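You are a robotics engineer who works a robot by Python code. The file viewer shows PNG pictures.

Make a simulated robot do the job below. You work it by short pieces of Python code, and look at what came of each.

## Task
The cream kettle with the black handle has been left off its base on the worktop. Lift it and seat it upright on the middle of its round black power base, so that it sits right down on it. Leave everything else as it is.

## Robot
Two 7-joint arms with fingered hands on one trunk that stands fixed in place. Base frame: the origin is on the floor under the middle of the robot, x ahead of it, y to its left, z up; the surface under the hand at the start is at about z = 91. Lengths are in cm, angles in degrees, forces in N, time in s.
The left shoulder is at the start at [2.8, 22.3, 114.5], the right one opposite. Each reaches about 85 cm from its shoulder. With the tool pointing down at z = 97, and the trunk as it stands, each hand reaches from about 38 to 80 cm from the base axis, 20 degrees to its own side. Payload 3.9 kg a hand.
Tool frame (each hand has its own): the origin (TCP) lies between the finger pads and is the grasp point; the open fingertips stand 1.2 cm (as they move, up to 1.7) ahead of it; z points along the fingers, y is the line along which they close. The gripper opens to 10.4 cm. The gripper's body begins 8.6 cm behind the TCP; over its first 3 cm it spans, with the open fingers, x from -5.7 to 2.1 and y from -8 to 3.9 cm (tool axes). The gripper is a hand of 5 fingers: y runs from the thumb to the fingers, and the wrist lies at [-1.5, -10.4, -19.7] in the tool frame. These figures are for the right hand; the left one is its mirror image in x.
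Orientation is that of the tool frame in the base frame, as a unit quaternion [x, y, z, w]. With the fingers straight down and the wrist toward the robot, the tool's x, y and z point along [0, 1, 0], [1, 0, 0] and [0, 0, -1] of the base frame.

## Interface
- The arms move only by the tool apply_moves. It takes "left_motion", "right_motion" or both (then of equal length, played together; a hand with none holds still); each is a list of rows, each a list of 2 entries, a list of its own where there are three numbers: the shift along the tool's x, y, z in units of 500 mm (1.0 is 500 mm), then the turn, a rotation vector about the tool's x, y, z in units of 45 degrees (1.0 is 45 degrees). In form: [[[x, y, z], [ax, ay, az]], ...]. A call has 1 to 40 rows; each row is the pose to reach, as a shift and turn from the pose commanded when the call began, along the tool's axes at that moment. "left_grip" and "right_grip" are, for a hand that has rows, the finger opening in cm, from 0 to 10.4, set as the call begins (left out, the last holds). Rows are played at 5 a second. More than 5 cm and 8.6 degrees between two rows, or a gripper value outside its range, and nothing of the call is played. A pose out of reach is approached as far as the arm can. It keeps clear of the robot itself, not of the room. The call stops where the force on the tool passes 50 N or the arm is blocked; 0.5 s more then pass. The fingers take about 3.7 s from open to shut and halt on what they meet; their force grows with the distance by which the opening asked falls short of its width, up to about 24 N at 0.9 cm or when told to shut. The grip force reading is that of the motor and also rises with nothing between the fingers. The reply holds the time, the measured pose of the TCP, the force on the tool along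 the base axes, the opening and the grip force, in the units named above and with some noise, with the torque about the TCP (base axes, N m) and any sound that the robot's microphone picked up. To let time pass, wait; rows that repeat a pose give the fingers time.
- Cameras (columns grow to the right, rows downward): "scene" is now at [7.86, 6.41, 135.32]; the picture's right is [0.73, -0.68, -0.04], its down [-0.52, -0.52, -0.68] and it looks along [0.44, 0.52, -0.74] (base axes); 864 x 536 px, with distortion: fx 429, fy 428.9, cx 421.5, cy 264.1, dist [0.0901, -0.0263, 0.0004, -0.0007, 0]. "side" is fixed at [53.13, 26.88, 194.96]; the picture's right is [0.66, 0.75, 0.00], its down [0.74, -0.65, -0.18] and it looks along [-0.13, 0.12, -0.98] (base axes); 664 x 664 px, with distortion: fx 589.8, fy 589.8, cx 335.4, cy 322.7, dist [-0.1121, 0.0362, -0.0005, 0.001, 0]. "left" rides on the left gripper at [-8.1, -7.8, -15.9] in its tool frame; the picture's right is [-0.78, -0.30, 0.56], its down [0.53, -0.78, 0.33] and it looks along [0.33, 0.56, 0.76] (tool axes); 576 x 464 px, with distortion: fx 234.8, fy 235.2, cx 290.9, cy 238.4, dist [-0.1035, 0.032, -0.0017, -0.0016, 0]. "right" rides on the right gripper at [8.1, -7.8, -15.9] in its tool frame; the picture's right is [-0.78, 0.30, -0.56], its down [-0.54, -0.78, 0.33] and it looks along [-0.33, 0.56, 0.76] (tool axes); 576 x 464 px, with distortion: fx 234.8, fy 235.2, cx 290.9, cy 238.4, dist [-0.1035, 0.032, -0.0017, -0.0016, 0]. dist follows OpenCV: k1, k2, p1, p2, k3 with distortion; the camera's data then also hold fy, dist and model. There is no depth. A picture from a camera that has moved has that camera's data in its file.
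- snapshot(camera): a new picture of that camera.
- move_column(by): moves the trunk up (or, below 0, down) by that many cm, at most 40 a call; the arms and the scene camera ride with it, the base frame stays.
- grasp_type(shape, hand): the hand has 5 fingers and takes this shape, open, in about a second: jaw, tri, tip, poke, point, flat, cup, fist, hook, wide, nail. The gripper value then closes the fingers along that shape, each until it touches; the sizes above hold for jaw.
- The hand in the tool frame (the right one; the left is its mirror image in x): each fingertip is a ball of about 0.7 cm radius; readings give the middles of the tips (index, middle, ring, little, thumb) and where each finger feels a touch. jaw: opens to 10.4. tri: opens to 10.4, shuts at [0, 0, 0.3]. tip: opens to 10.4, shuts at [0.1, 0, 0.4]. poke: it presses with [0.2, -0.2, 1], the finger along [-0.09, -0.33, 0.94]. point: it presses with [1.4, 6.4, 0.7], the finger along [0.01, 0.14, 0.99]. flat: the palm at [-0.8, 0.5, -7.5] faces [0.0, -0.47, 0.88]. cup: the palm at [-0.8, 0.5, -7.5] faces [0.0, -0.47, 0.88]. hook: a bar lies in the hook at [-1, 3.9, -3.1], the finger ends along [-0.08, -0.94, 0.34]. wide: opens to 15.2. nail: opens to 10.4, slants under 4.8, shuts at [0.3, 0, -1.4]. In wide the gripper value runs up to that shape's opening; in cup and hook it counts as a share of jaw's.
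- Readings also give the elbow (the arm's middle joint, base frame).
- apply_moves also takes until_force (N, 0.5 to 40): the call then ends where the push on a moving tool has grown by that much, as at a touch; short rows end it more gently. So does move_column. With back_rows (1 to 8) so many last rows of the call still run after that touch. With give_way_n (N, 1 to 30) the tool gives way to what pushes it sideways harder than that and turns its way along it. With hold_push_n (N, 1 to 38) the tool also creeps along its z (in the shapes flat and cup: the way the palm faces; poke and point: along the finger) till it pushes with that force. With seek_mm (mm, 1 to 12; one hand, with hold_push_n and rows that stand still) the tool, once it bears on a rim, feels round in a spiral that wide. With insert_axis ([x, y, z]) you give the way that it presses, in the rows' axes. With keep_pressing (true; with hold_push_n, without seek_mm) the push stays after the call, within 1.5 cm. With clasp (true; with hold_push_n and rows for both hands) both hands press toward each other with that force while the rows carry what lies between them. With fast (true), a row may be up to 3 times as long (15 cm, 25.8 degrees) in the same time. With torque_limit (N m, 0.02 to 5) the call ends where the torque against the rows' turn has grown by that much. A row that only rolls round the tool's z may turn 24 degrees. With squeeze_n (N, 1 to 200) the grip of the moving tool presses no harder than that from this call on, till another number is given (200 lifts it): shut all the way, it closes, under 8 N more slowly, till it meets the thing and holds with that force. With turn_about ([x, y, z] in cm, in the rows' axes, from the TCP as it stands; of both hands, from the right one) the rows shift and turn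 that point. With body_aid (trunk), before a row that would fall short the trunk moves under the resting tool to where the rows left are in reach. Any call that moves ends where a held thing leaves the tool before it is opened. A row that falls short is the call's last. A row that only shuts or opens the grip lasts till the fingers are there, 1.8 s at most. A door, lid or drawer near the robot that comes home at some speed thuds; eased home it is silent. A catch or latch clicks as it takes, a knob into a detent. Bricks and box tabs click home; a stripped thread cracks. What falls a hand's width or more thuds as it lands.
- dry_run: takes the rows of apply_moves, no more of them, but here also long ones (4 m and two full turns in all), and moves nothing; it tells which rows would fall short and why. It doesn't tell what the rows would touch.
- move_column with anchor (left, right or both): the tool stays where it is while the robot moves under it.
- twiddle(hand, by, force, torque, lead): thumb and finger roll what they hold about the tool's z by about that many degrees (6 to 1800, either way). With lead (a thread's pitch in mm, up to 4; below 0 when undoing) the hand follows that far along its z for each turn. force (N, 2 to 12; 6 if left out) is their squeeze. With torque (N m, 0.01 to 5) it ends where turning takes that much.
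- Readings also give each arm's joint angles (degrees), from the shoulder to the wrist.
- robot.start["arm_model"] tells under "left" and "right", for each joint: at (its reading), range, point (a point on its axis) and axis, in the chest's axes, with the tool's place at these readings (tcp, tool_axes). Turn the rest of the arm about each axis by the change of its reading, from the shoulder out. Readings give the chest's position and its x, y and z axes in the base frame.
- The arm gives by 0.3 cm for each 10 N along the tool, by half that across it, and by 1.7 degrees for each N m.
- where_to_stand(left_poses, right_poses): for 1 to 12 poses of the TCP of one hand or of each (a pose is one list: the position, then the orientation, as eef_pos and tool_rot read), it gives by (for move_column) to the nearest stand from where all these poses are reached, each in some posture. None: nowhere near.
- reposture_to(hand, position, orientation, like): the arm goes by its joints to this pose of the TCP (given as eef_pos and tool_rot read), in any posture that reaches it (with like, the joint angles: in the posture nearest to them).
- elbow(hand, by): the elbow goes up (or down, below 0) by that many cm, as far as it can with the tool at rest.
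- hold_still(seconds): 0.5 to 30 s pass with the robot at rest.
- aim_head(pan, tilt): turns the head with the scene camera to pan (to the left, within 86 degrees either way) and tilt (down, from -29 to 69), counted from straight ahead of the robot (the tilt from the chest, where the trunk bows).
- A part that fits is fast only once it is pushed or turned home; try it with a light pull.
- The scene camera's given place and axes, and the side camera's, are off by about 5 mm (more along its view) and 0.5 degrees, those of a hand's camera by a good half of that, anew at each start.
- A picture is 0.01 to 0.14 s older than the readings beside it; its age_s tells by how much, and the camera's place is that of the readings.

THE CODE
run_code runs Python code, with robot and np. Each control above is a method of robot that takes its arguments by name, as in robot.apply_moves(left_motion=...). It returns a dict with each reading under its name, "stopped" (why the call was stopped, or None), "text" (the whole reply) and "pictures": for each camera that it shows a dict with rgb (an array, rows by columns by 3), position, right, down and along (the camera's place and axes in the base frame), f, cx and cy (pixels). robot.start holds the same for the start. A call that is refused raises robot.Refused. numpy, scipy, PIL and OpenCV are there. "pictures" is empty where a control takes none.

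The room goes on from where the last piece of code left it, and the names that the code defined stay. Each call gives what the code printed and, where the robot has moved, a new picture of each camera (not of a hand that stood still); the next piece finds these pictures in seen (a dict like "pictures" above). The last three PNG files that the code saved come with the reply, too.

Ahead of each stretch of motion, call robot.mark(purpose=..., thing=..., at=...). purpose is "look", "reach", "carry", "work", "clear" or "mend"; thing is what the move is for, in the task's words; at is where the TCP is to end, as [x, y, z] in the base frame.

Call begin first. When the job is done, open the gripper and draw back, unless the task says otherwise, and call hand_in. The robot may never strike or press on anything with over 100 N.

Request:
begin()

```text
The code runs in /workdir/runs/start0.
clock: 0.0
left_eef_pos: [37.6, 44.3, 114.1]
left_tool_rot: [0.707, 0.707, 0.0, 0.001]
left_wrist_force: [-0.2, -0.2, -0.2]
left_wrist_torque: [-0.01, -0.03, 0.0]
left_grip_width: 10.35
left_finger_force: 0.0
left_shape: jaw
left_fingertips: [[-0.54, 5.84, 0.38], [1.06, 5.91, 0.35], [2.83, 6.0, -0.02], [4.32, 5.7, -1.99], [0.02, -5.9, 0.22]]
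left_joint angles: [32.3, 94.4, 6.3, 111.5, 93.3, -86.6, 21.9]
left_elbow: [3.18, 54.99, 117.92]
right_eef_pos: [43.63, 0.27, 121.55]
right_tool_rot: [0.707, 0.708, 0.0, 0.0]
right_wrist_force: [0.5, 0.4, -0.5]
right_wrist_torque: [-0.02, 0.01, 0.0]
right_grip_width: 10.37
right_finger_force: 0.0
right_shape: jaw
right_fingertips: [[0.61, 5.8, 0.28], [-1.13, 5.85, 0.45], [-2.85, 5.87, 0.0], [-4.33, 5.77, -1.95], [-0.02, -5.88, 0.23]]
right_joint angles: [126.5, 17.4, -79.1, 95.0, -93.1, 99.9, -103.0]
right_elbow: [29.18, -30.53, 132.2]
trunk travel left (down, up): [-26.2, 12.9]
chest position: [-1.15, 0.25, 114.72]
chest axes: [[0.9981, -0.0001, -0.0621], [0.0, 1.0, -0.002], [0.0621, 0.002, 0.9981]]
head pan, tilt: [47.1, 44.9]
at 0 s; pictures: scene, right, left, side
```

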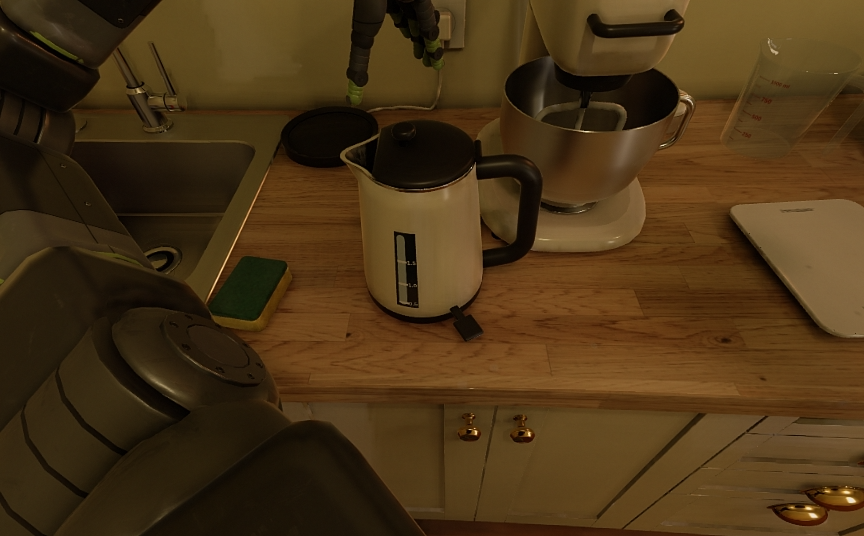

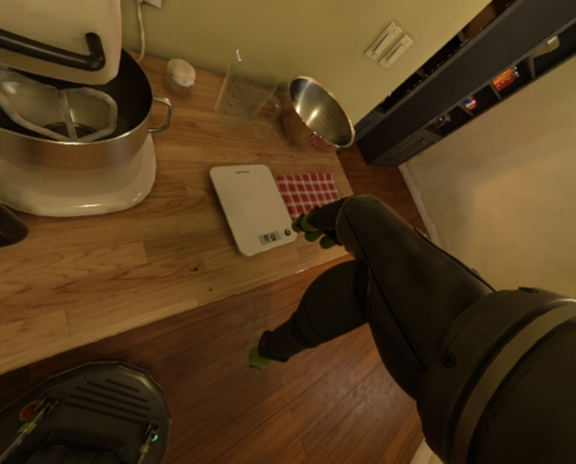

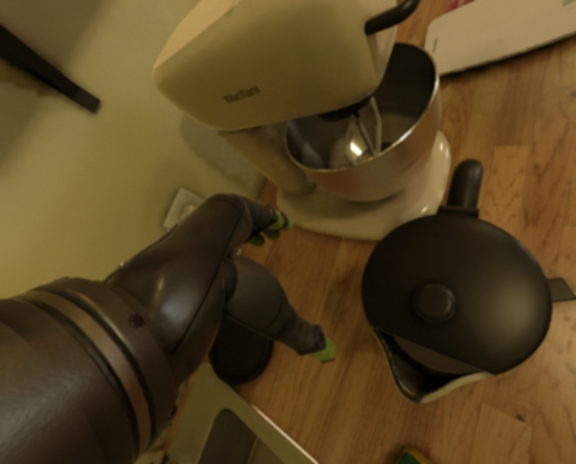

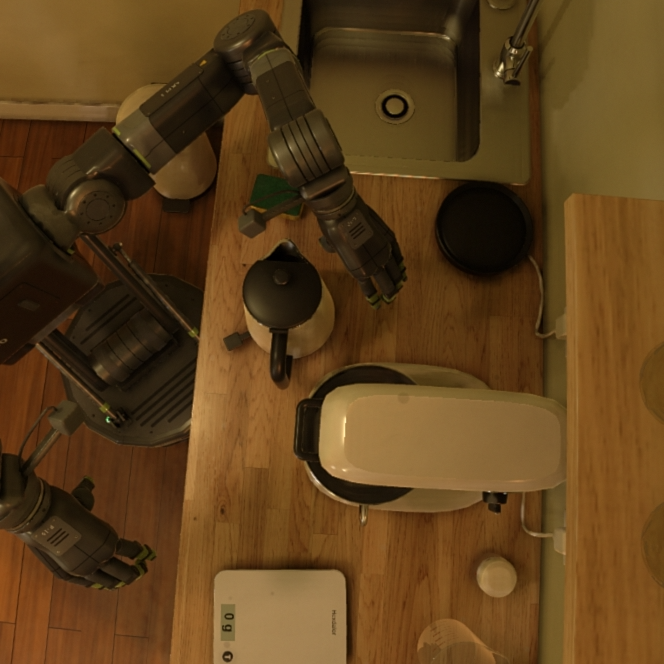

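```python
import cv2, json
from PIL import Image
S=robot.start
print(S.keys())
P=S['pictures']
for k,v in P.items():
    print(k,{a:b for a,b in v.items() if a!='rgb'})
print(S['arm_model'])
def crop(pic,box,scale,name,gain=1.0,grid=20):
    im=pic['rgb'][box[1]:box[3],box[0]:box[2]].astype(float)
    im=np.clip(255*(im/255)**(1/gain),0,255).astype(np.uint8)
    im=cv2.resize(im,None,fx=scale,fy=scale,interpolation=cv2.INTER_CUBIC)
    if grid:
        for x in range((box[0]//grid+1)*grid,box[2],grid):
            X=int((x-box[0]+0.5)*scale); cv2.line(im,(X,0),(X,8),(0,255,255),1); cv2.putText(im,str(x),(X-12,20),0,0.35,(0,255,255),1)
        for y in range((box[1]//grid+1)*grid,box[3],grid):
            Y=int((y-box[1]+0.5)*scale); cv2.line(im,(0,Y),(8,Y),(0,255,255),1); cv2.putText(im,str(y),(10,Y+4),0,0.35,(0,255,255),1)
    Image.fromarray(im).save(name)
crop(P['scene'],(260,80,580,360),3.5,'a.png',1.6)
crop(P['side'],(200,160,560,440),3,'b.png',1.6)
crop(P['left'],(180,120,576,464),2.8,'c.png',1.6)
```

```text
dict_keys(['stopped', 'text', 'clock', 'left_eef_pos', 'left_tool_rot', 'left_wrist_force', 'left_wrist_torque', 'left_grip_width', 'left_finger_force', 'left_shape', 'left_fingertips', 'left_joint angles', 'left_elbow', 'right_eef_pos', 'right_tool_rot', 'right_wrist_force', 'right_wrist_torque', 'right_grip_width', 'right_finger_force', 'right_shape', 'right_fingertips', 'right_joint angles', 'right_elbow', 'trunk travel left (down, up)', 'chest position', 'chest axes', 'head pan, tilt', 'pictures', 'arm_model'])
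scene {'position': array([  7.86,   6.41, 135.32]), 'right': array([ 0.7308, -0.6812, -0.0441]), 'down': array([-0.524 , -0.5184, -0.6757]), 'along': array([ 0.4374,  0.5169, -0.7358]), 'f': 429.0, 'cx': 421.5, 'cy': 264.1, 'fy': 428.9, 'dist': array([ 0.0901, -0.0263,  0.0004, -0.0007,  0.    ]), 'model': 'radial', 'age_s': 0.015}
right {'position': array([ 35.82,   8.19, 137.57]), 'right': array([ 0.2995, -0.7752,  0.5562]), 'down': array([-0.776 , -0.5371, -0.3307]), 'along': array([ 0.5551, -0.3325, -0.7624]), 'f': 234.8, 'cx': 290.9, 'cy': 238.4, 'fy': 235.2, 'dist': array([-0.1035,  0.032 , -0.0017, -0.0016,  0.    ]), 'model': 'radial', 'age_s': 0.037}
left {'position': array([ 29.85,  36.17, 129.76]), 'right': array([-0.2954, -0.7775, -0.5551]), 'down': array([-0.7781,  0.533 , -0.3326]), 'along': array([ 0.5544,  0.3337, -0.7624]), 'f': 234.8, 'cx': 290.9, 'cy': 238.4, 'fy': 235.2, 'dist': array([-0.1035,  0.032 , -0.0017, -0.0016,  0.    ]), 'model': 'radial', 'age_s': 0.038}
side {'position': array([ 53.13,  26.88, 194.96]), 'right': array([0.6636, 0.748 , 0.    ]), 'down': array([ 0.736 , -0.653 , -0.1788]), 'along': array([-0.1337,  0.1186, -0.9839]), 'f': 589.8, 'cx': 335.4, 'cy': 322.7, 'fy': 589.8, 'dist': array([-0.1121,  0.0362, -0.0005,  0.001 ,  0.    ]), 'model': 'radial', 'age_s': 0.076}
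{'left': {'at': [32.27, 94.4, 6.35, 111.49, 93.3, -86.62, 21.93], 'range': [[-66.0, 170.0], [-23.0, 147.0], [-147.0, 147.0], [2.0, 144.0], [-164.0, 164.0], [-115.0, 115.0], [-172.0, 172.0]], 'point': [[3.95, 15.13, 0.09], [3.95, 22.08, 0.1], [3.55, 31.88, 0.76], [4.17, 54.72, 3.54], [11.84, 52.95, 9.5], [27.1, 45.25, 20.94], [30.68, 45.27, 16.76]], 'axis': [[0.0001, -1.0, -0.002], [0.8454, -0.0009, 0.5342], [0.0411, -0.9969, -0.0667], [0.6228, 0.0778, -0.7785], [-0.742, 0.3741, -0.5563], [-0.2835, -0.9271, -0.2454], [-0.6502, -0.0023, 0.7598]], 'slides': [False, False, False, False, False, False, False], 'tcp': [38.75, 43.81, 1.9], 'tool_axes': [[-0.0003, 1.0, 0.0027], [0.9981, 0.0002, 0.062], [0.062, 0.0027, -0.9981]]}, 'right': {'at': [126.46, 17.37, -79.13, 95.02, -93.06, 99.87, -102.96], 'range': [[-66.0, 170.0], [-23.0, 147.0], [-147.0, 147.0], [2.0, 144.0], [-164.0, 164.0], [-115.0, 115.0], [-172.0, 172.0]], 'point': [[3.96, -15.58, 0.03], [3.96, -22.53, 0.02], [11.5, -25.48, 5.59], [29.34, -30.47, 19.24], [31.44, -21.62, 23.11], [32.59, -1.9, 28.8], [36.16, -1.88, 24.62]], 'axis': [[0.0001, -1.0, -0.002], [0.5945, 0.0017, -0.8041], [0.7674, -0.2996, 0.5668], [-0.6291, -0.1815, 0.7558], [0.0559, 0.9593, 0.2769], [-0.7406, 0.2258, -0.6329], [0.6501, 0.0027, -0.7598]], 'slides': [False, False, False, False, False, False, False], 'tcp': [44.23, -0.33, 9.76], 'tool_axes': [[-0.0006, 1.0, 0.0031], [0.9981, 0.0004, 0.062], [0.062, 0.0031, -0.9981]]}}
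at 0 s; pictures: a.png, b.png, c.png
```

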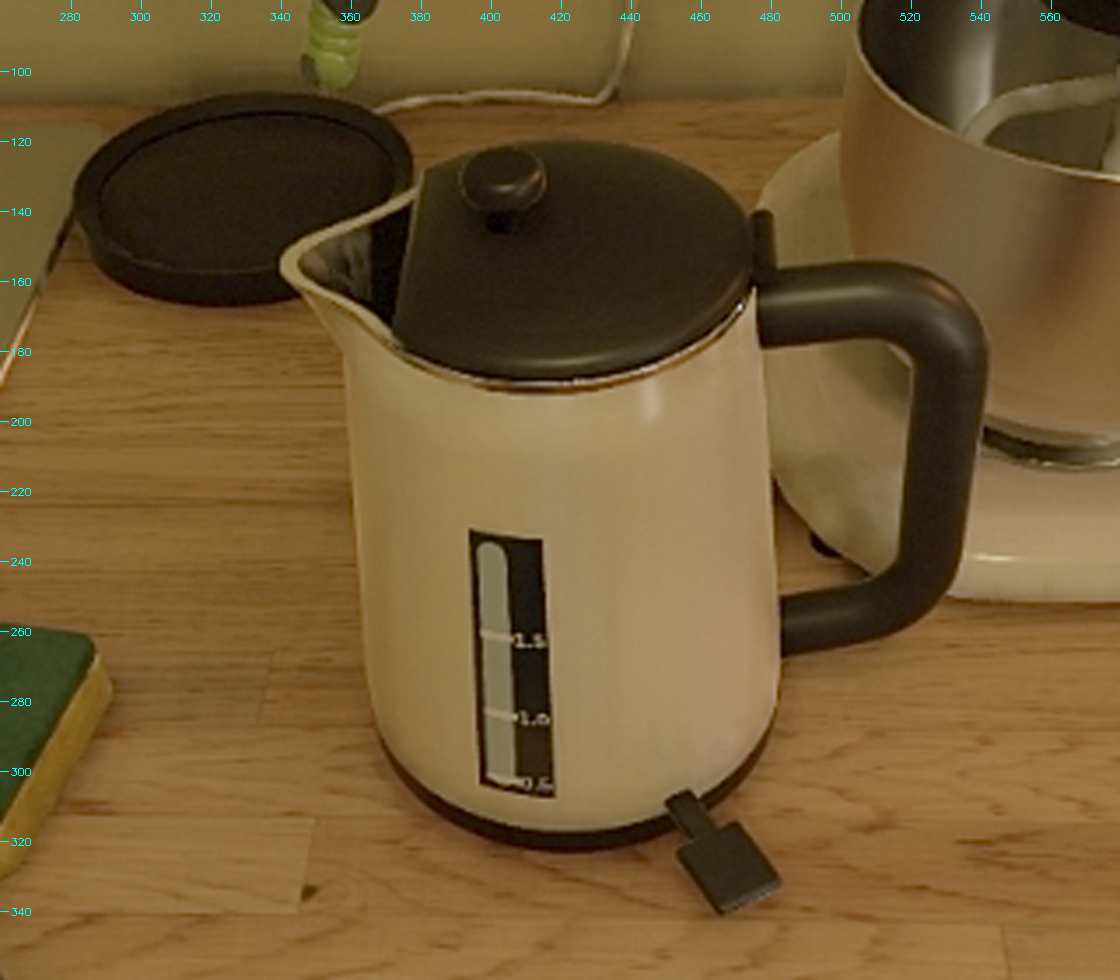

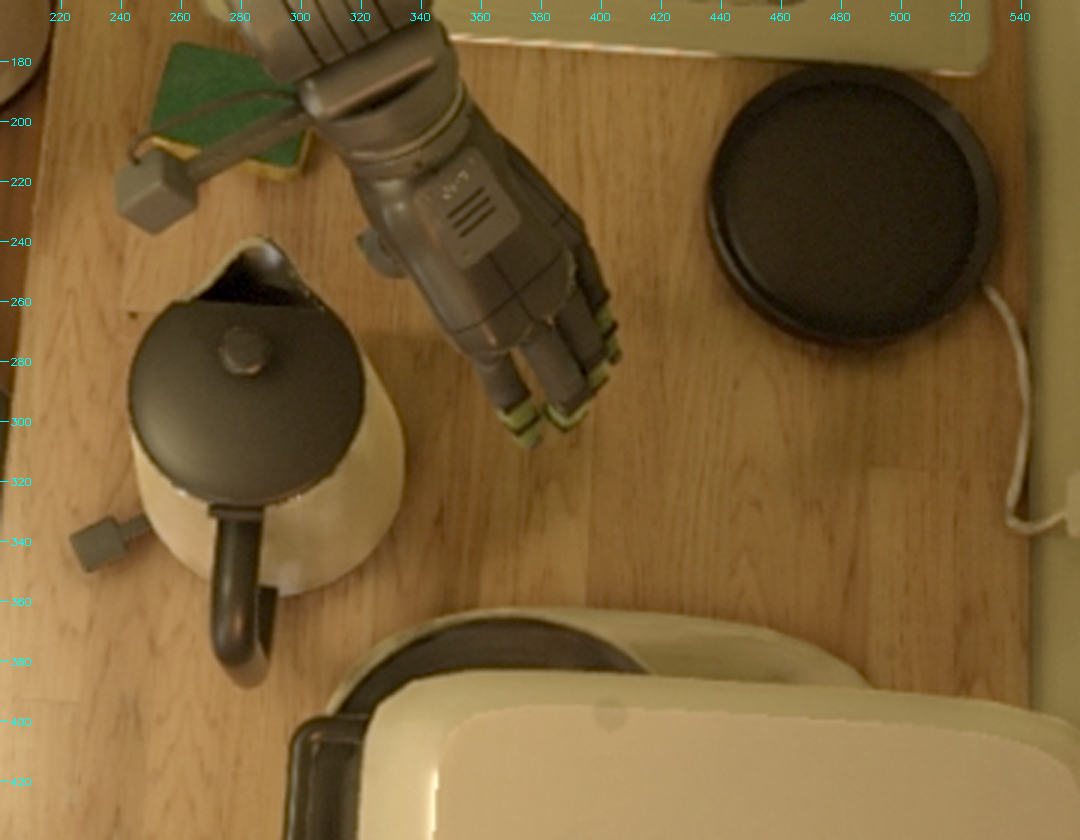

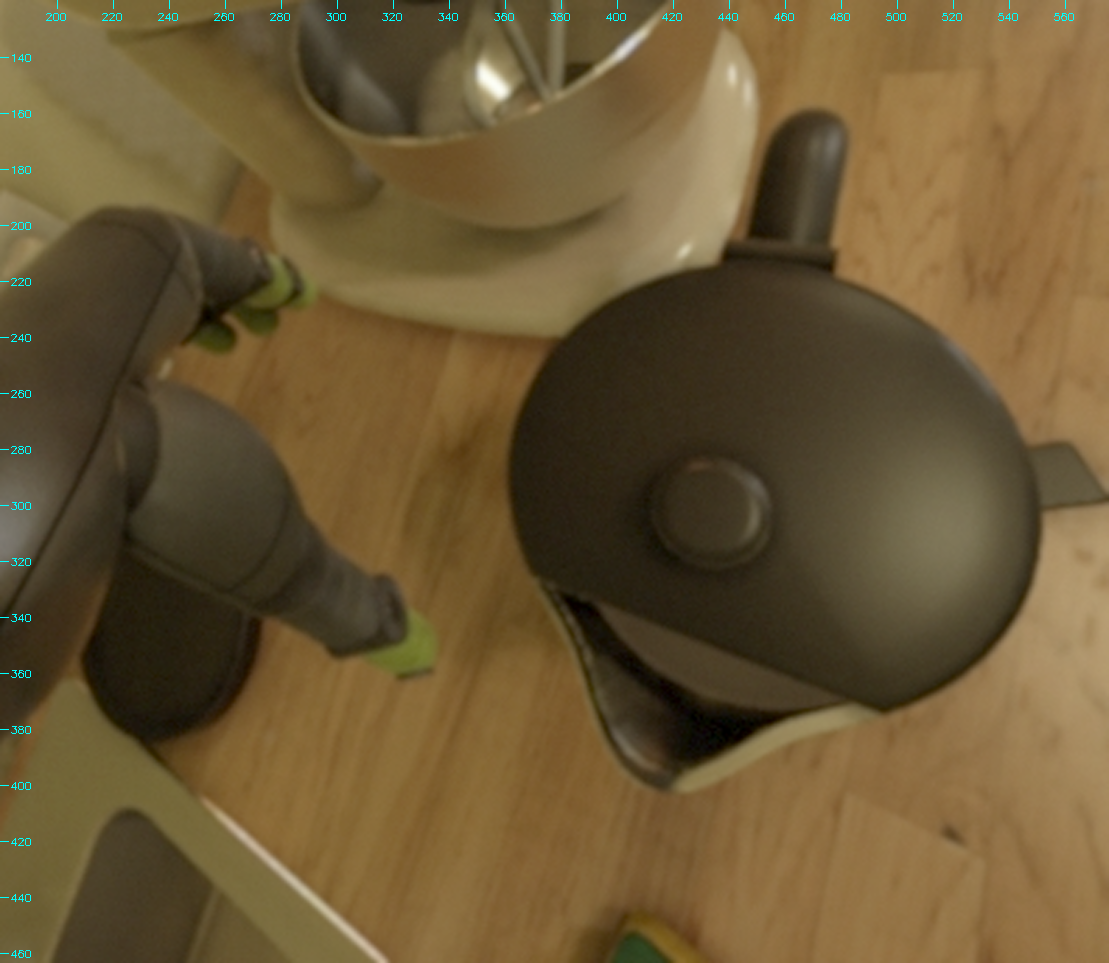

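```python
from scipy.spatial.transform import Rotation as Rot
from scipy.optimize import least_squares
def Kmat(p): return np.array([[p['f'],0,p['cx']],[0,p.get('fy',p['f']),p['cy']],[0,0,1]])
def Rc(p): return np.array([p['right'],p['down'],p['along']])
def proj(p,X):
    X=np.atleast_2d(np.array(X,float)); c=(X-p['position'])@Rc(p).T
    uv,_=cv2.projectPoints(c,np.zeros(3),np.zeros(3),Kmat(p),np.array(p['dist'],float))
    return uv.reshape(-1,2)
def ray(p,uv):
    n=cv2.undistortPointsIter(np.array([[uv]],float),Kmat(p),np.array(p['dist'],float),None,None,(3,100,1e-9)).ravel()
    d=np.array([n[0],n[1],1])@Rc(p); return d/np.linalg.norm(d)
def onz(p,uv,z):
    d=ray(p,uv); return p['position']+d*(z-p['position'][2])/d[2]
def tri(*obs):
    A=np.zeros((3,3));b=np.zeros(3)
    for p,uv in obs:
        d=ray(p,uv);M=np.eye(3)-np.outer(d,d);A+=M;b+=M@p['position']
    X=np.linalg.solve(A,b)
    return X.round(2),[round(float(np.linalg.norm(np.cross(X-p['position'],ray(p,uv)))),2) for p,uv in obs]
sc,sd,lf,rt=P['scene'],P['side'],P['left'],P['right']
A=lambda x,y:(260+x/3.5-.5,80+y/3.5-.5)
B=lambda x,y:(200+x/3-.5,160+y/3-.5)
C=lambda x,y:(180+x/2.8-.5,120+y/2.8-.5)
print('knob',tri((sc,A(502,174)),(sd,B(244,350)),(lf,C(713,511))))
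print('spout',tri((sc,A(282,265)),(sd,B(260,238)),(lf,C(672,790))))
print('knot',tri((sc,A(309,892)),(sd,B(133,315)),(lf,C(951,833))))
print('lever c1',tri((sc,A(783,880)),(sd,B(89,572)),(lf,C(1070,442))))
print('lever c2',tri((sc,A(725,909)),(sd,B(70,538)),(lf,C(1107,499))))
print('hinge far',tri((sc,A(762,211)),(sd,B(264,512)),(lf,C(725,248))))
for z in (91,93,94):
    print(z,'base',onz(sc,A(245,183),z),onz(sd,B(855,203),z))
```

```text
knob (array([ 31.73,  35.76, 113.45]), [0.21, 0.41, 0.25])
spout (array([ 26.99,  40.12, 110.82]), [0.35, 0.32, 0.09])
knot (array([19.94, 34.63, 91.62]), [0.43, 0.62, 0.42])
lever c1 (array([30.66, 22.71, 93.54]), [0.4, 0.67, 0.32])
lever c2 (array([28.47, 23.25, 93.59]), [0.4, 0.76, 0.42])
hinge far (array([ 37.88,  31.59, 111.18]), [0.24, 0.51, 0.31])
91 base [45.53195025 76.17696329 91.        ] [43.90338201 72.19524055 91.        ]
93 base [43.83195249 73.02863462 93.        ] [44.08088524 71.32345832 93.        ]
94 base [42.98195361 71.45447028 94.        ] [44.16963686 70.8875672  94.        ]
at 0 s; pictures: none, as the robot has not moved
```

```python
def avg(cam,n=6):
    ims=[]
    for i in range(n):
        r=robot.snapshot(camera=cam); p=r['pictures'][cam]; ims.append(p['rgb'].astype(float))
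    q=dict(p); q['rgbf']=np.mean(ims,0); q['rgb']=q['rgbf'].round().astype(np.uint8); return q
sc=avg('scene');sd=avg('side');lf=avg('left');rt=avg('right')
print(robot.snapshot(camera='side')['text'])
for p in (sc,sd,lf,rt): print(p['position'],p['along'])
crop(sc,(270,90,400,180),8,'a.png',2.2,10)
crop(sd,(420,165,560,290),8,'b.png',2.2,10)
crop(sd,(0,0,664,664),1.7,'c.png',1.6,40)
```

```text
taken
[  7.86   6.41 135.32] [ 0.4374  0.5169 -0.7358]
[ 53.13  26.88 194.96] [-0.1337  0.1186 -0.9839]
[ 29.85  36.17 129.76] [ 0.5544  0.3337 -0.7624]
[ 35.82   8.19 137.57] [ 0.5551 -0.3325 -0.7624]
at 0 s; pictures: a.png, b.png, c.png
```

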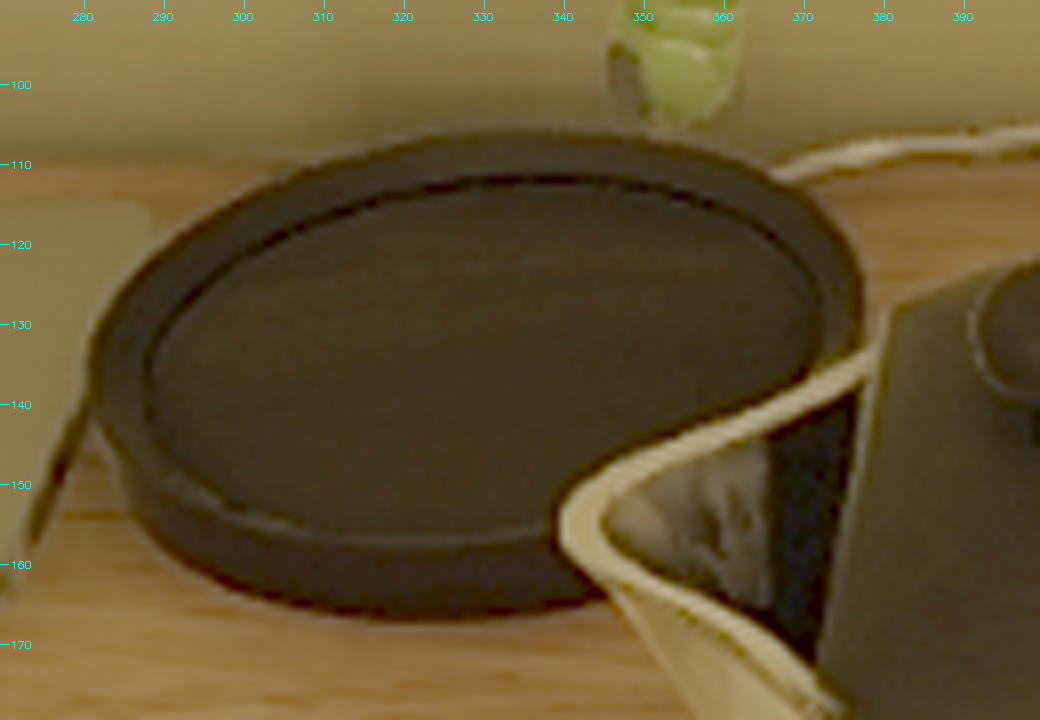

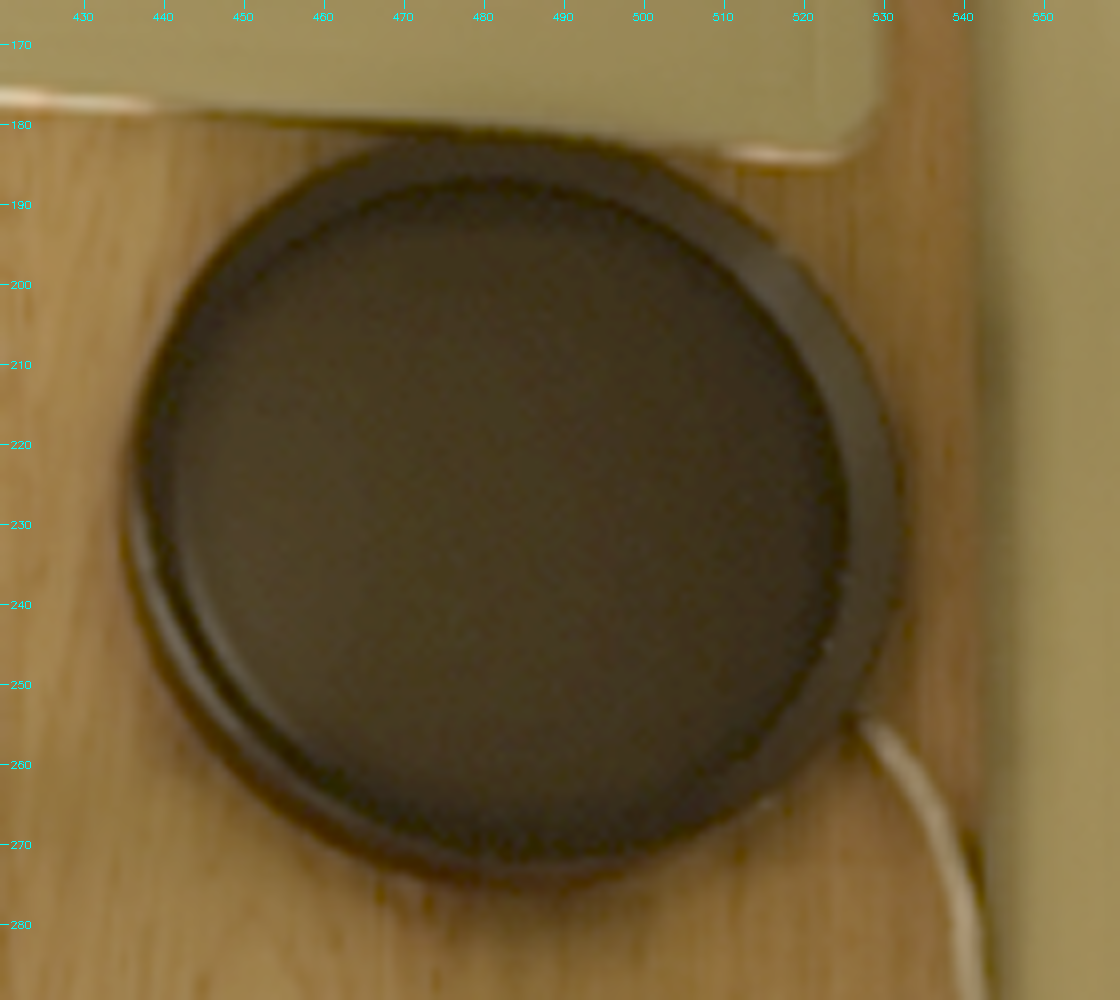

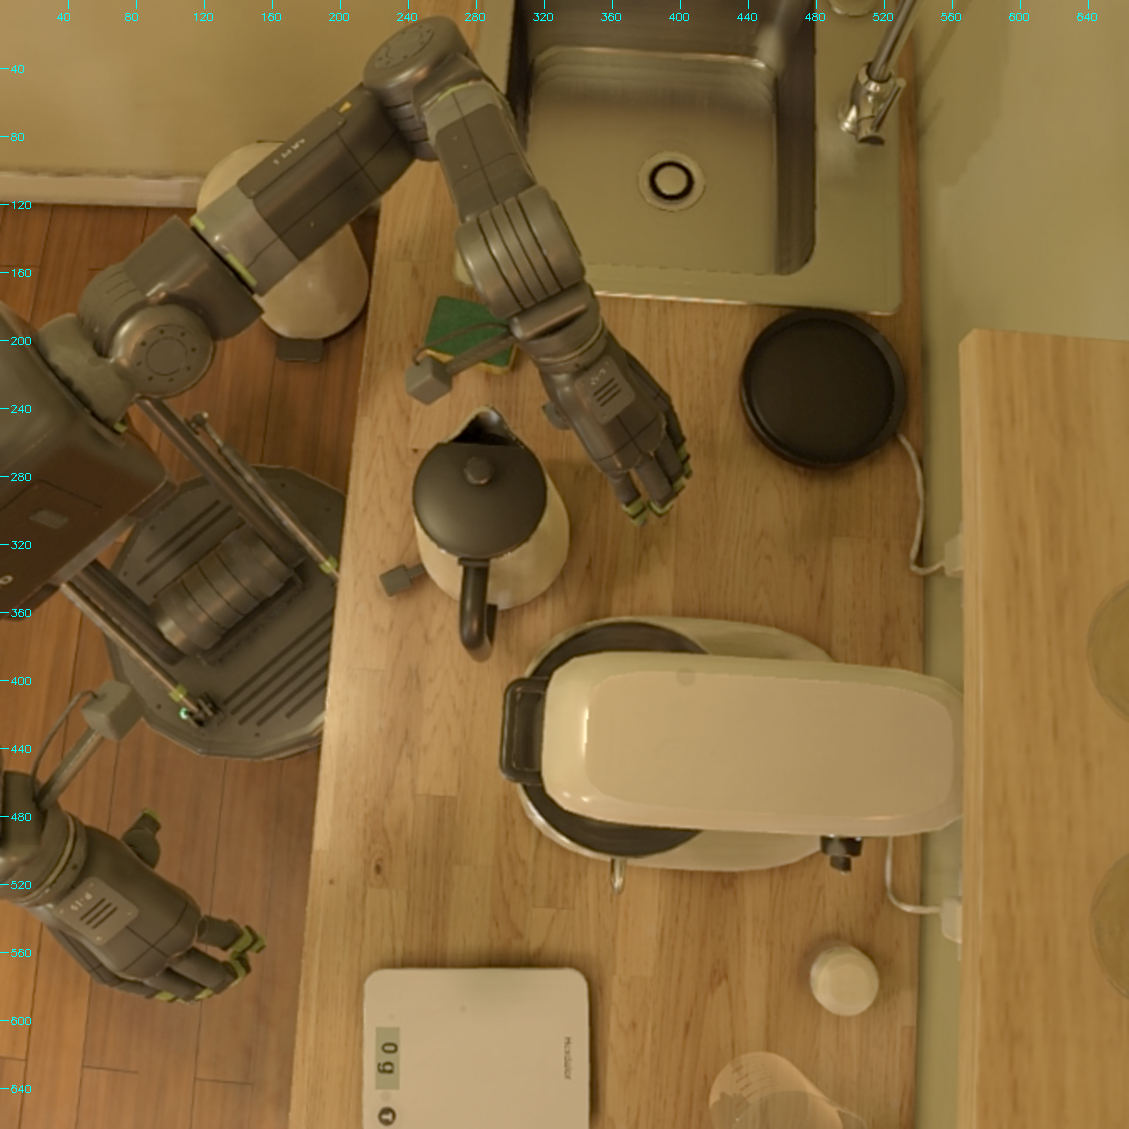

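```python
crop(sc,(500,20,864,400),3,'a.png',1.8,20)
crop(rt,(0,20,370,370),3,'b.png',1.6,20)
crop(sd,(160,350,570,664),2.8,'c.png',1.6,20)
```

```text
at 0 s; pictures: a.png, b.png, c.png
```

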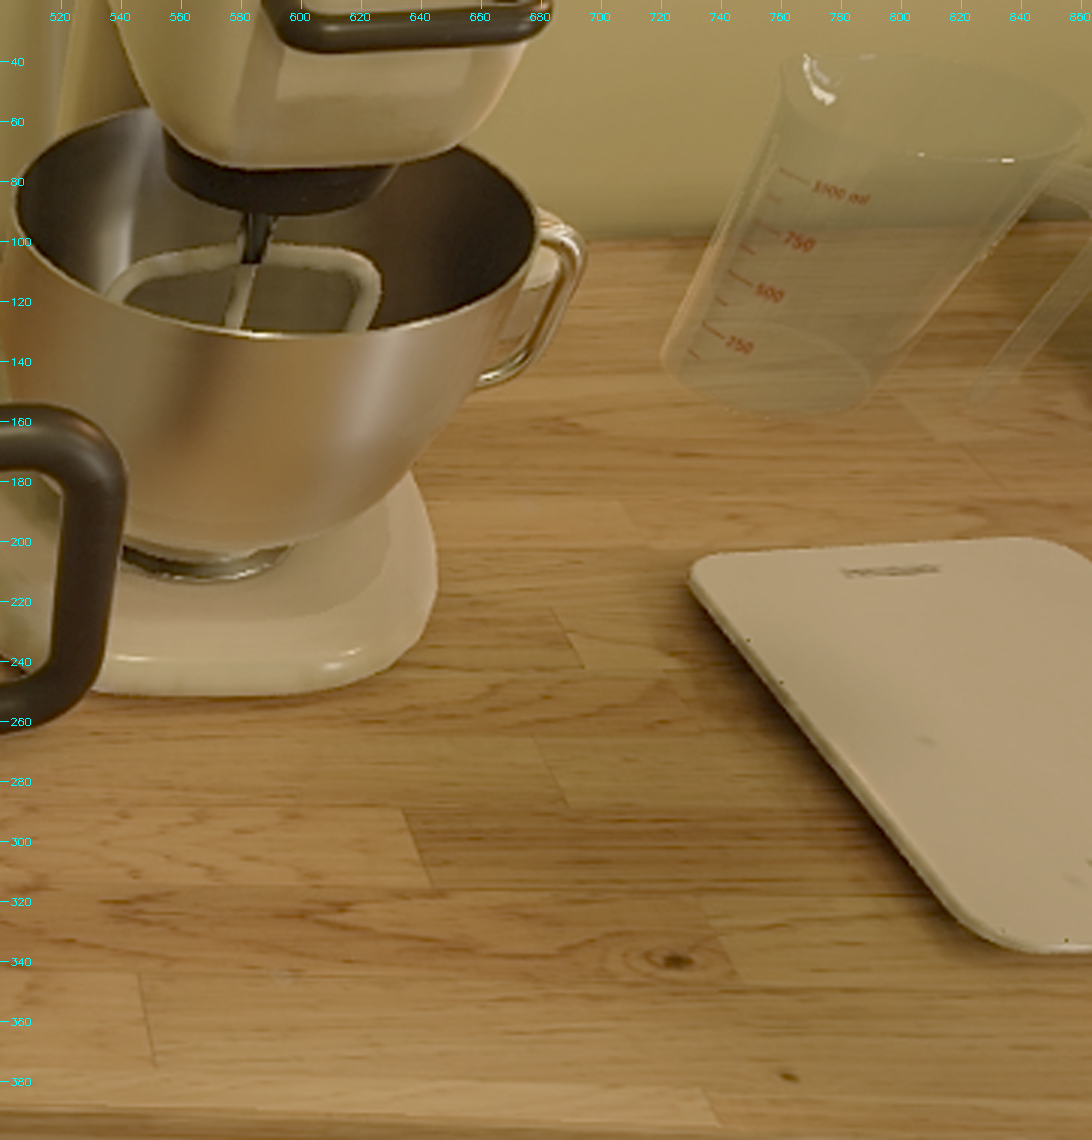

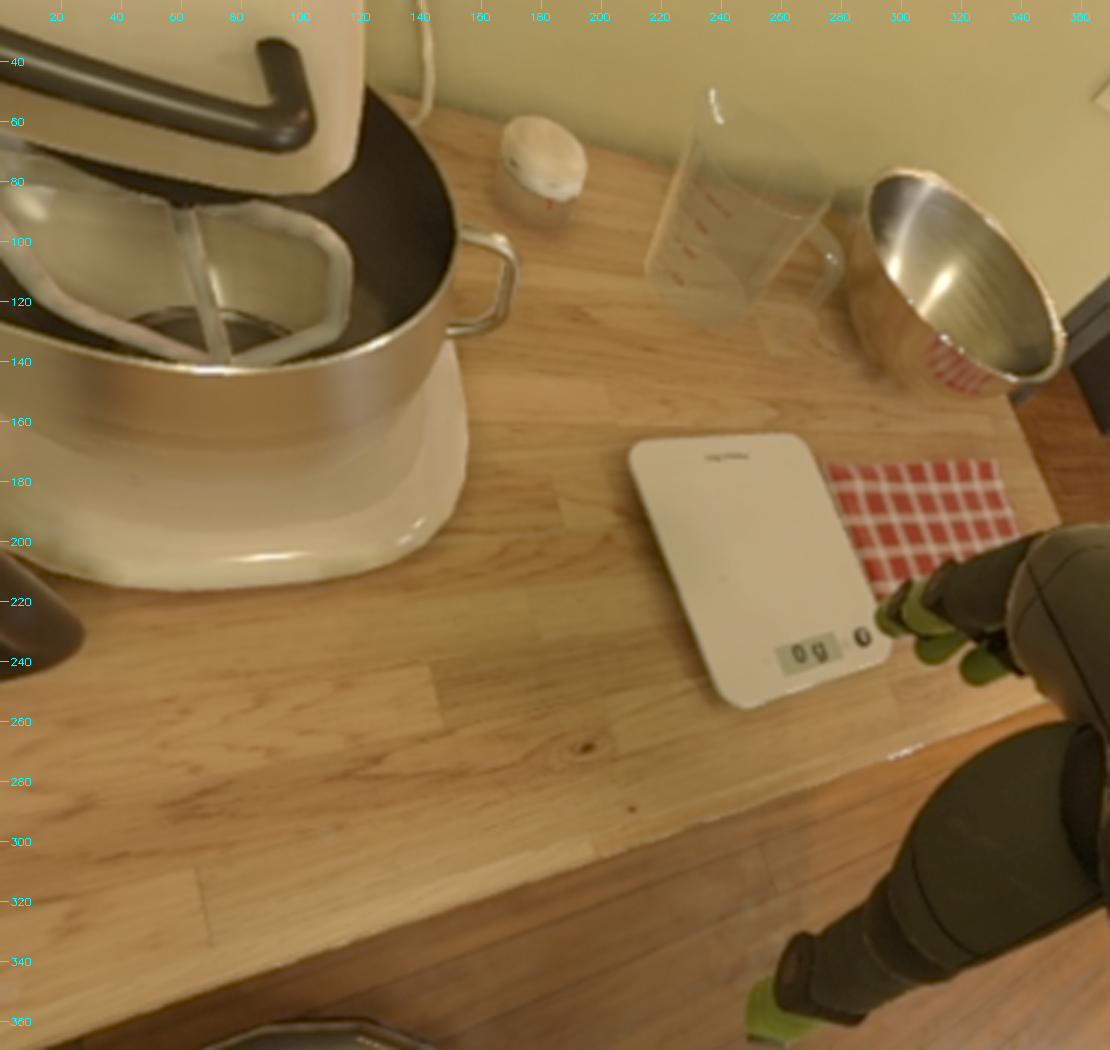

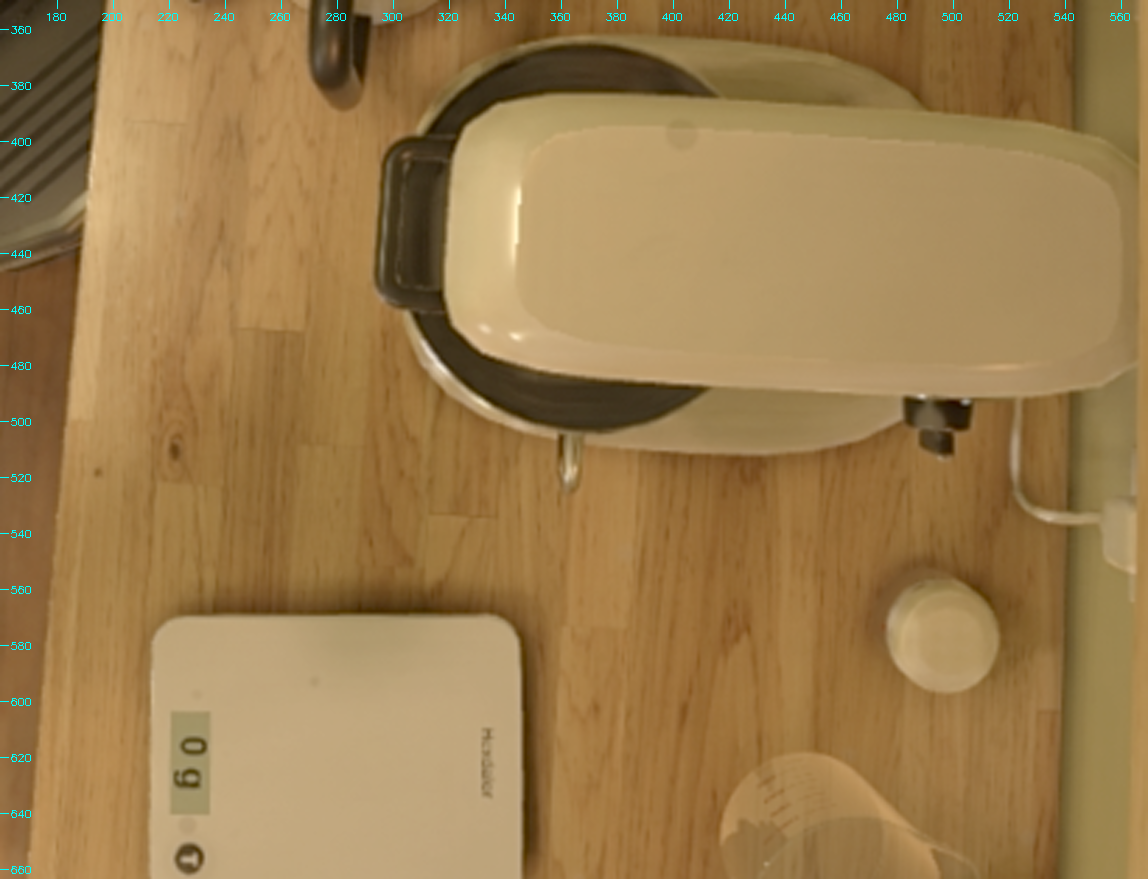

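```python
crop(sc,(330,110,560,350),5,'d.png',2.0,10)
crop(sd,(215,230,345,400),7,'e.png',1.8,10)
crop(lf,(150,280,450,464),4,'f.png',2.0,10)
```

```text
at 0 s; pictures: d.png, e.png, f.png
```

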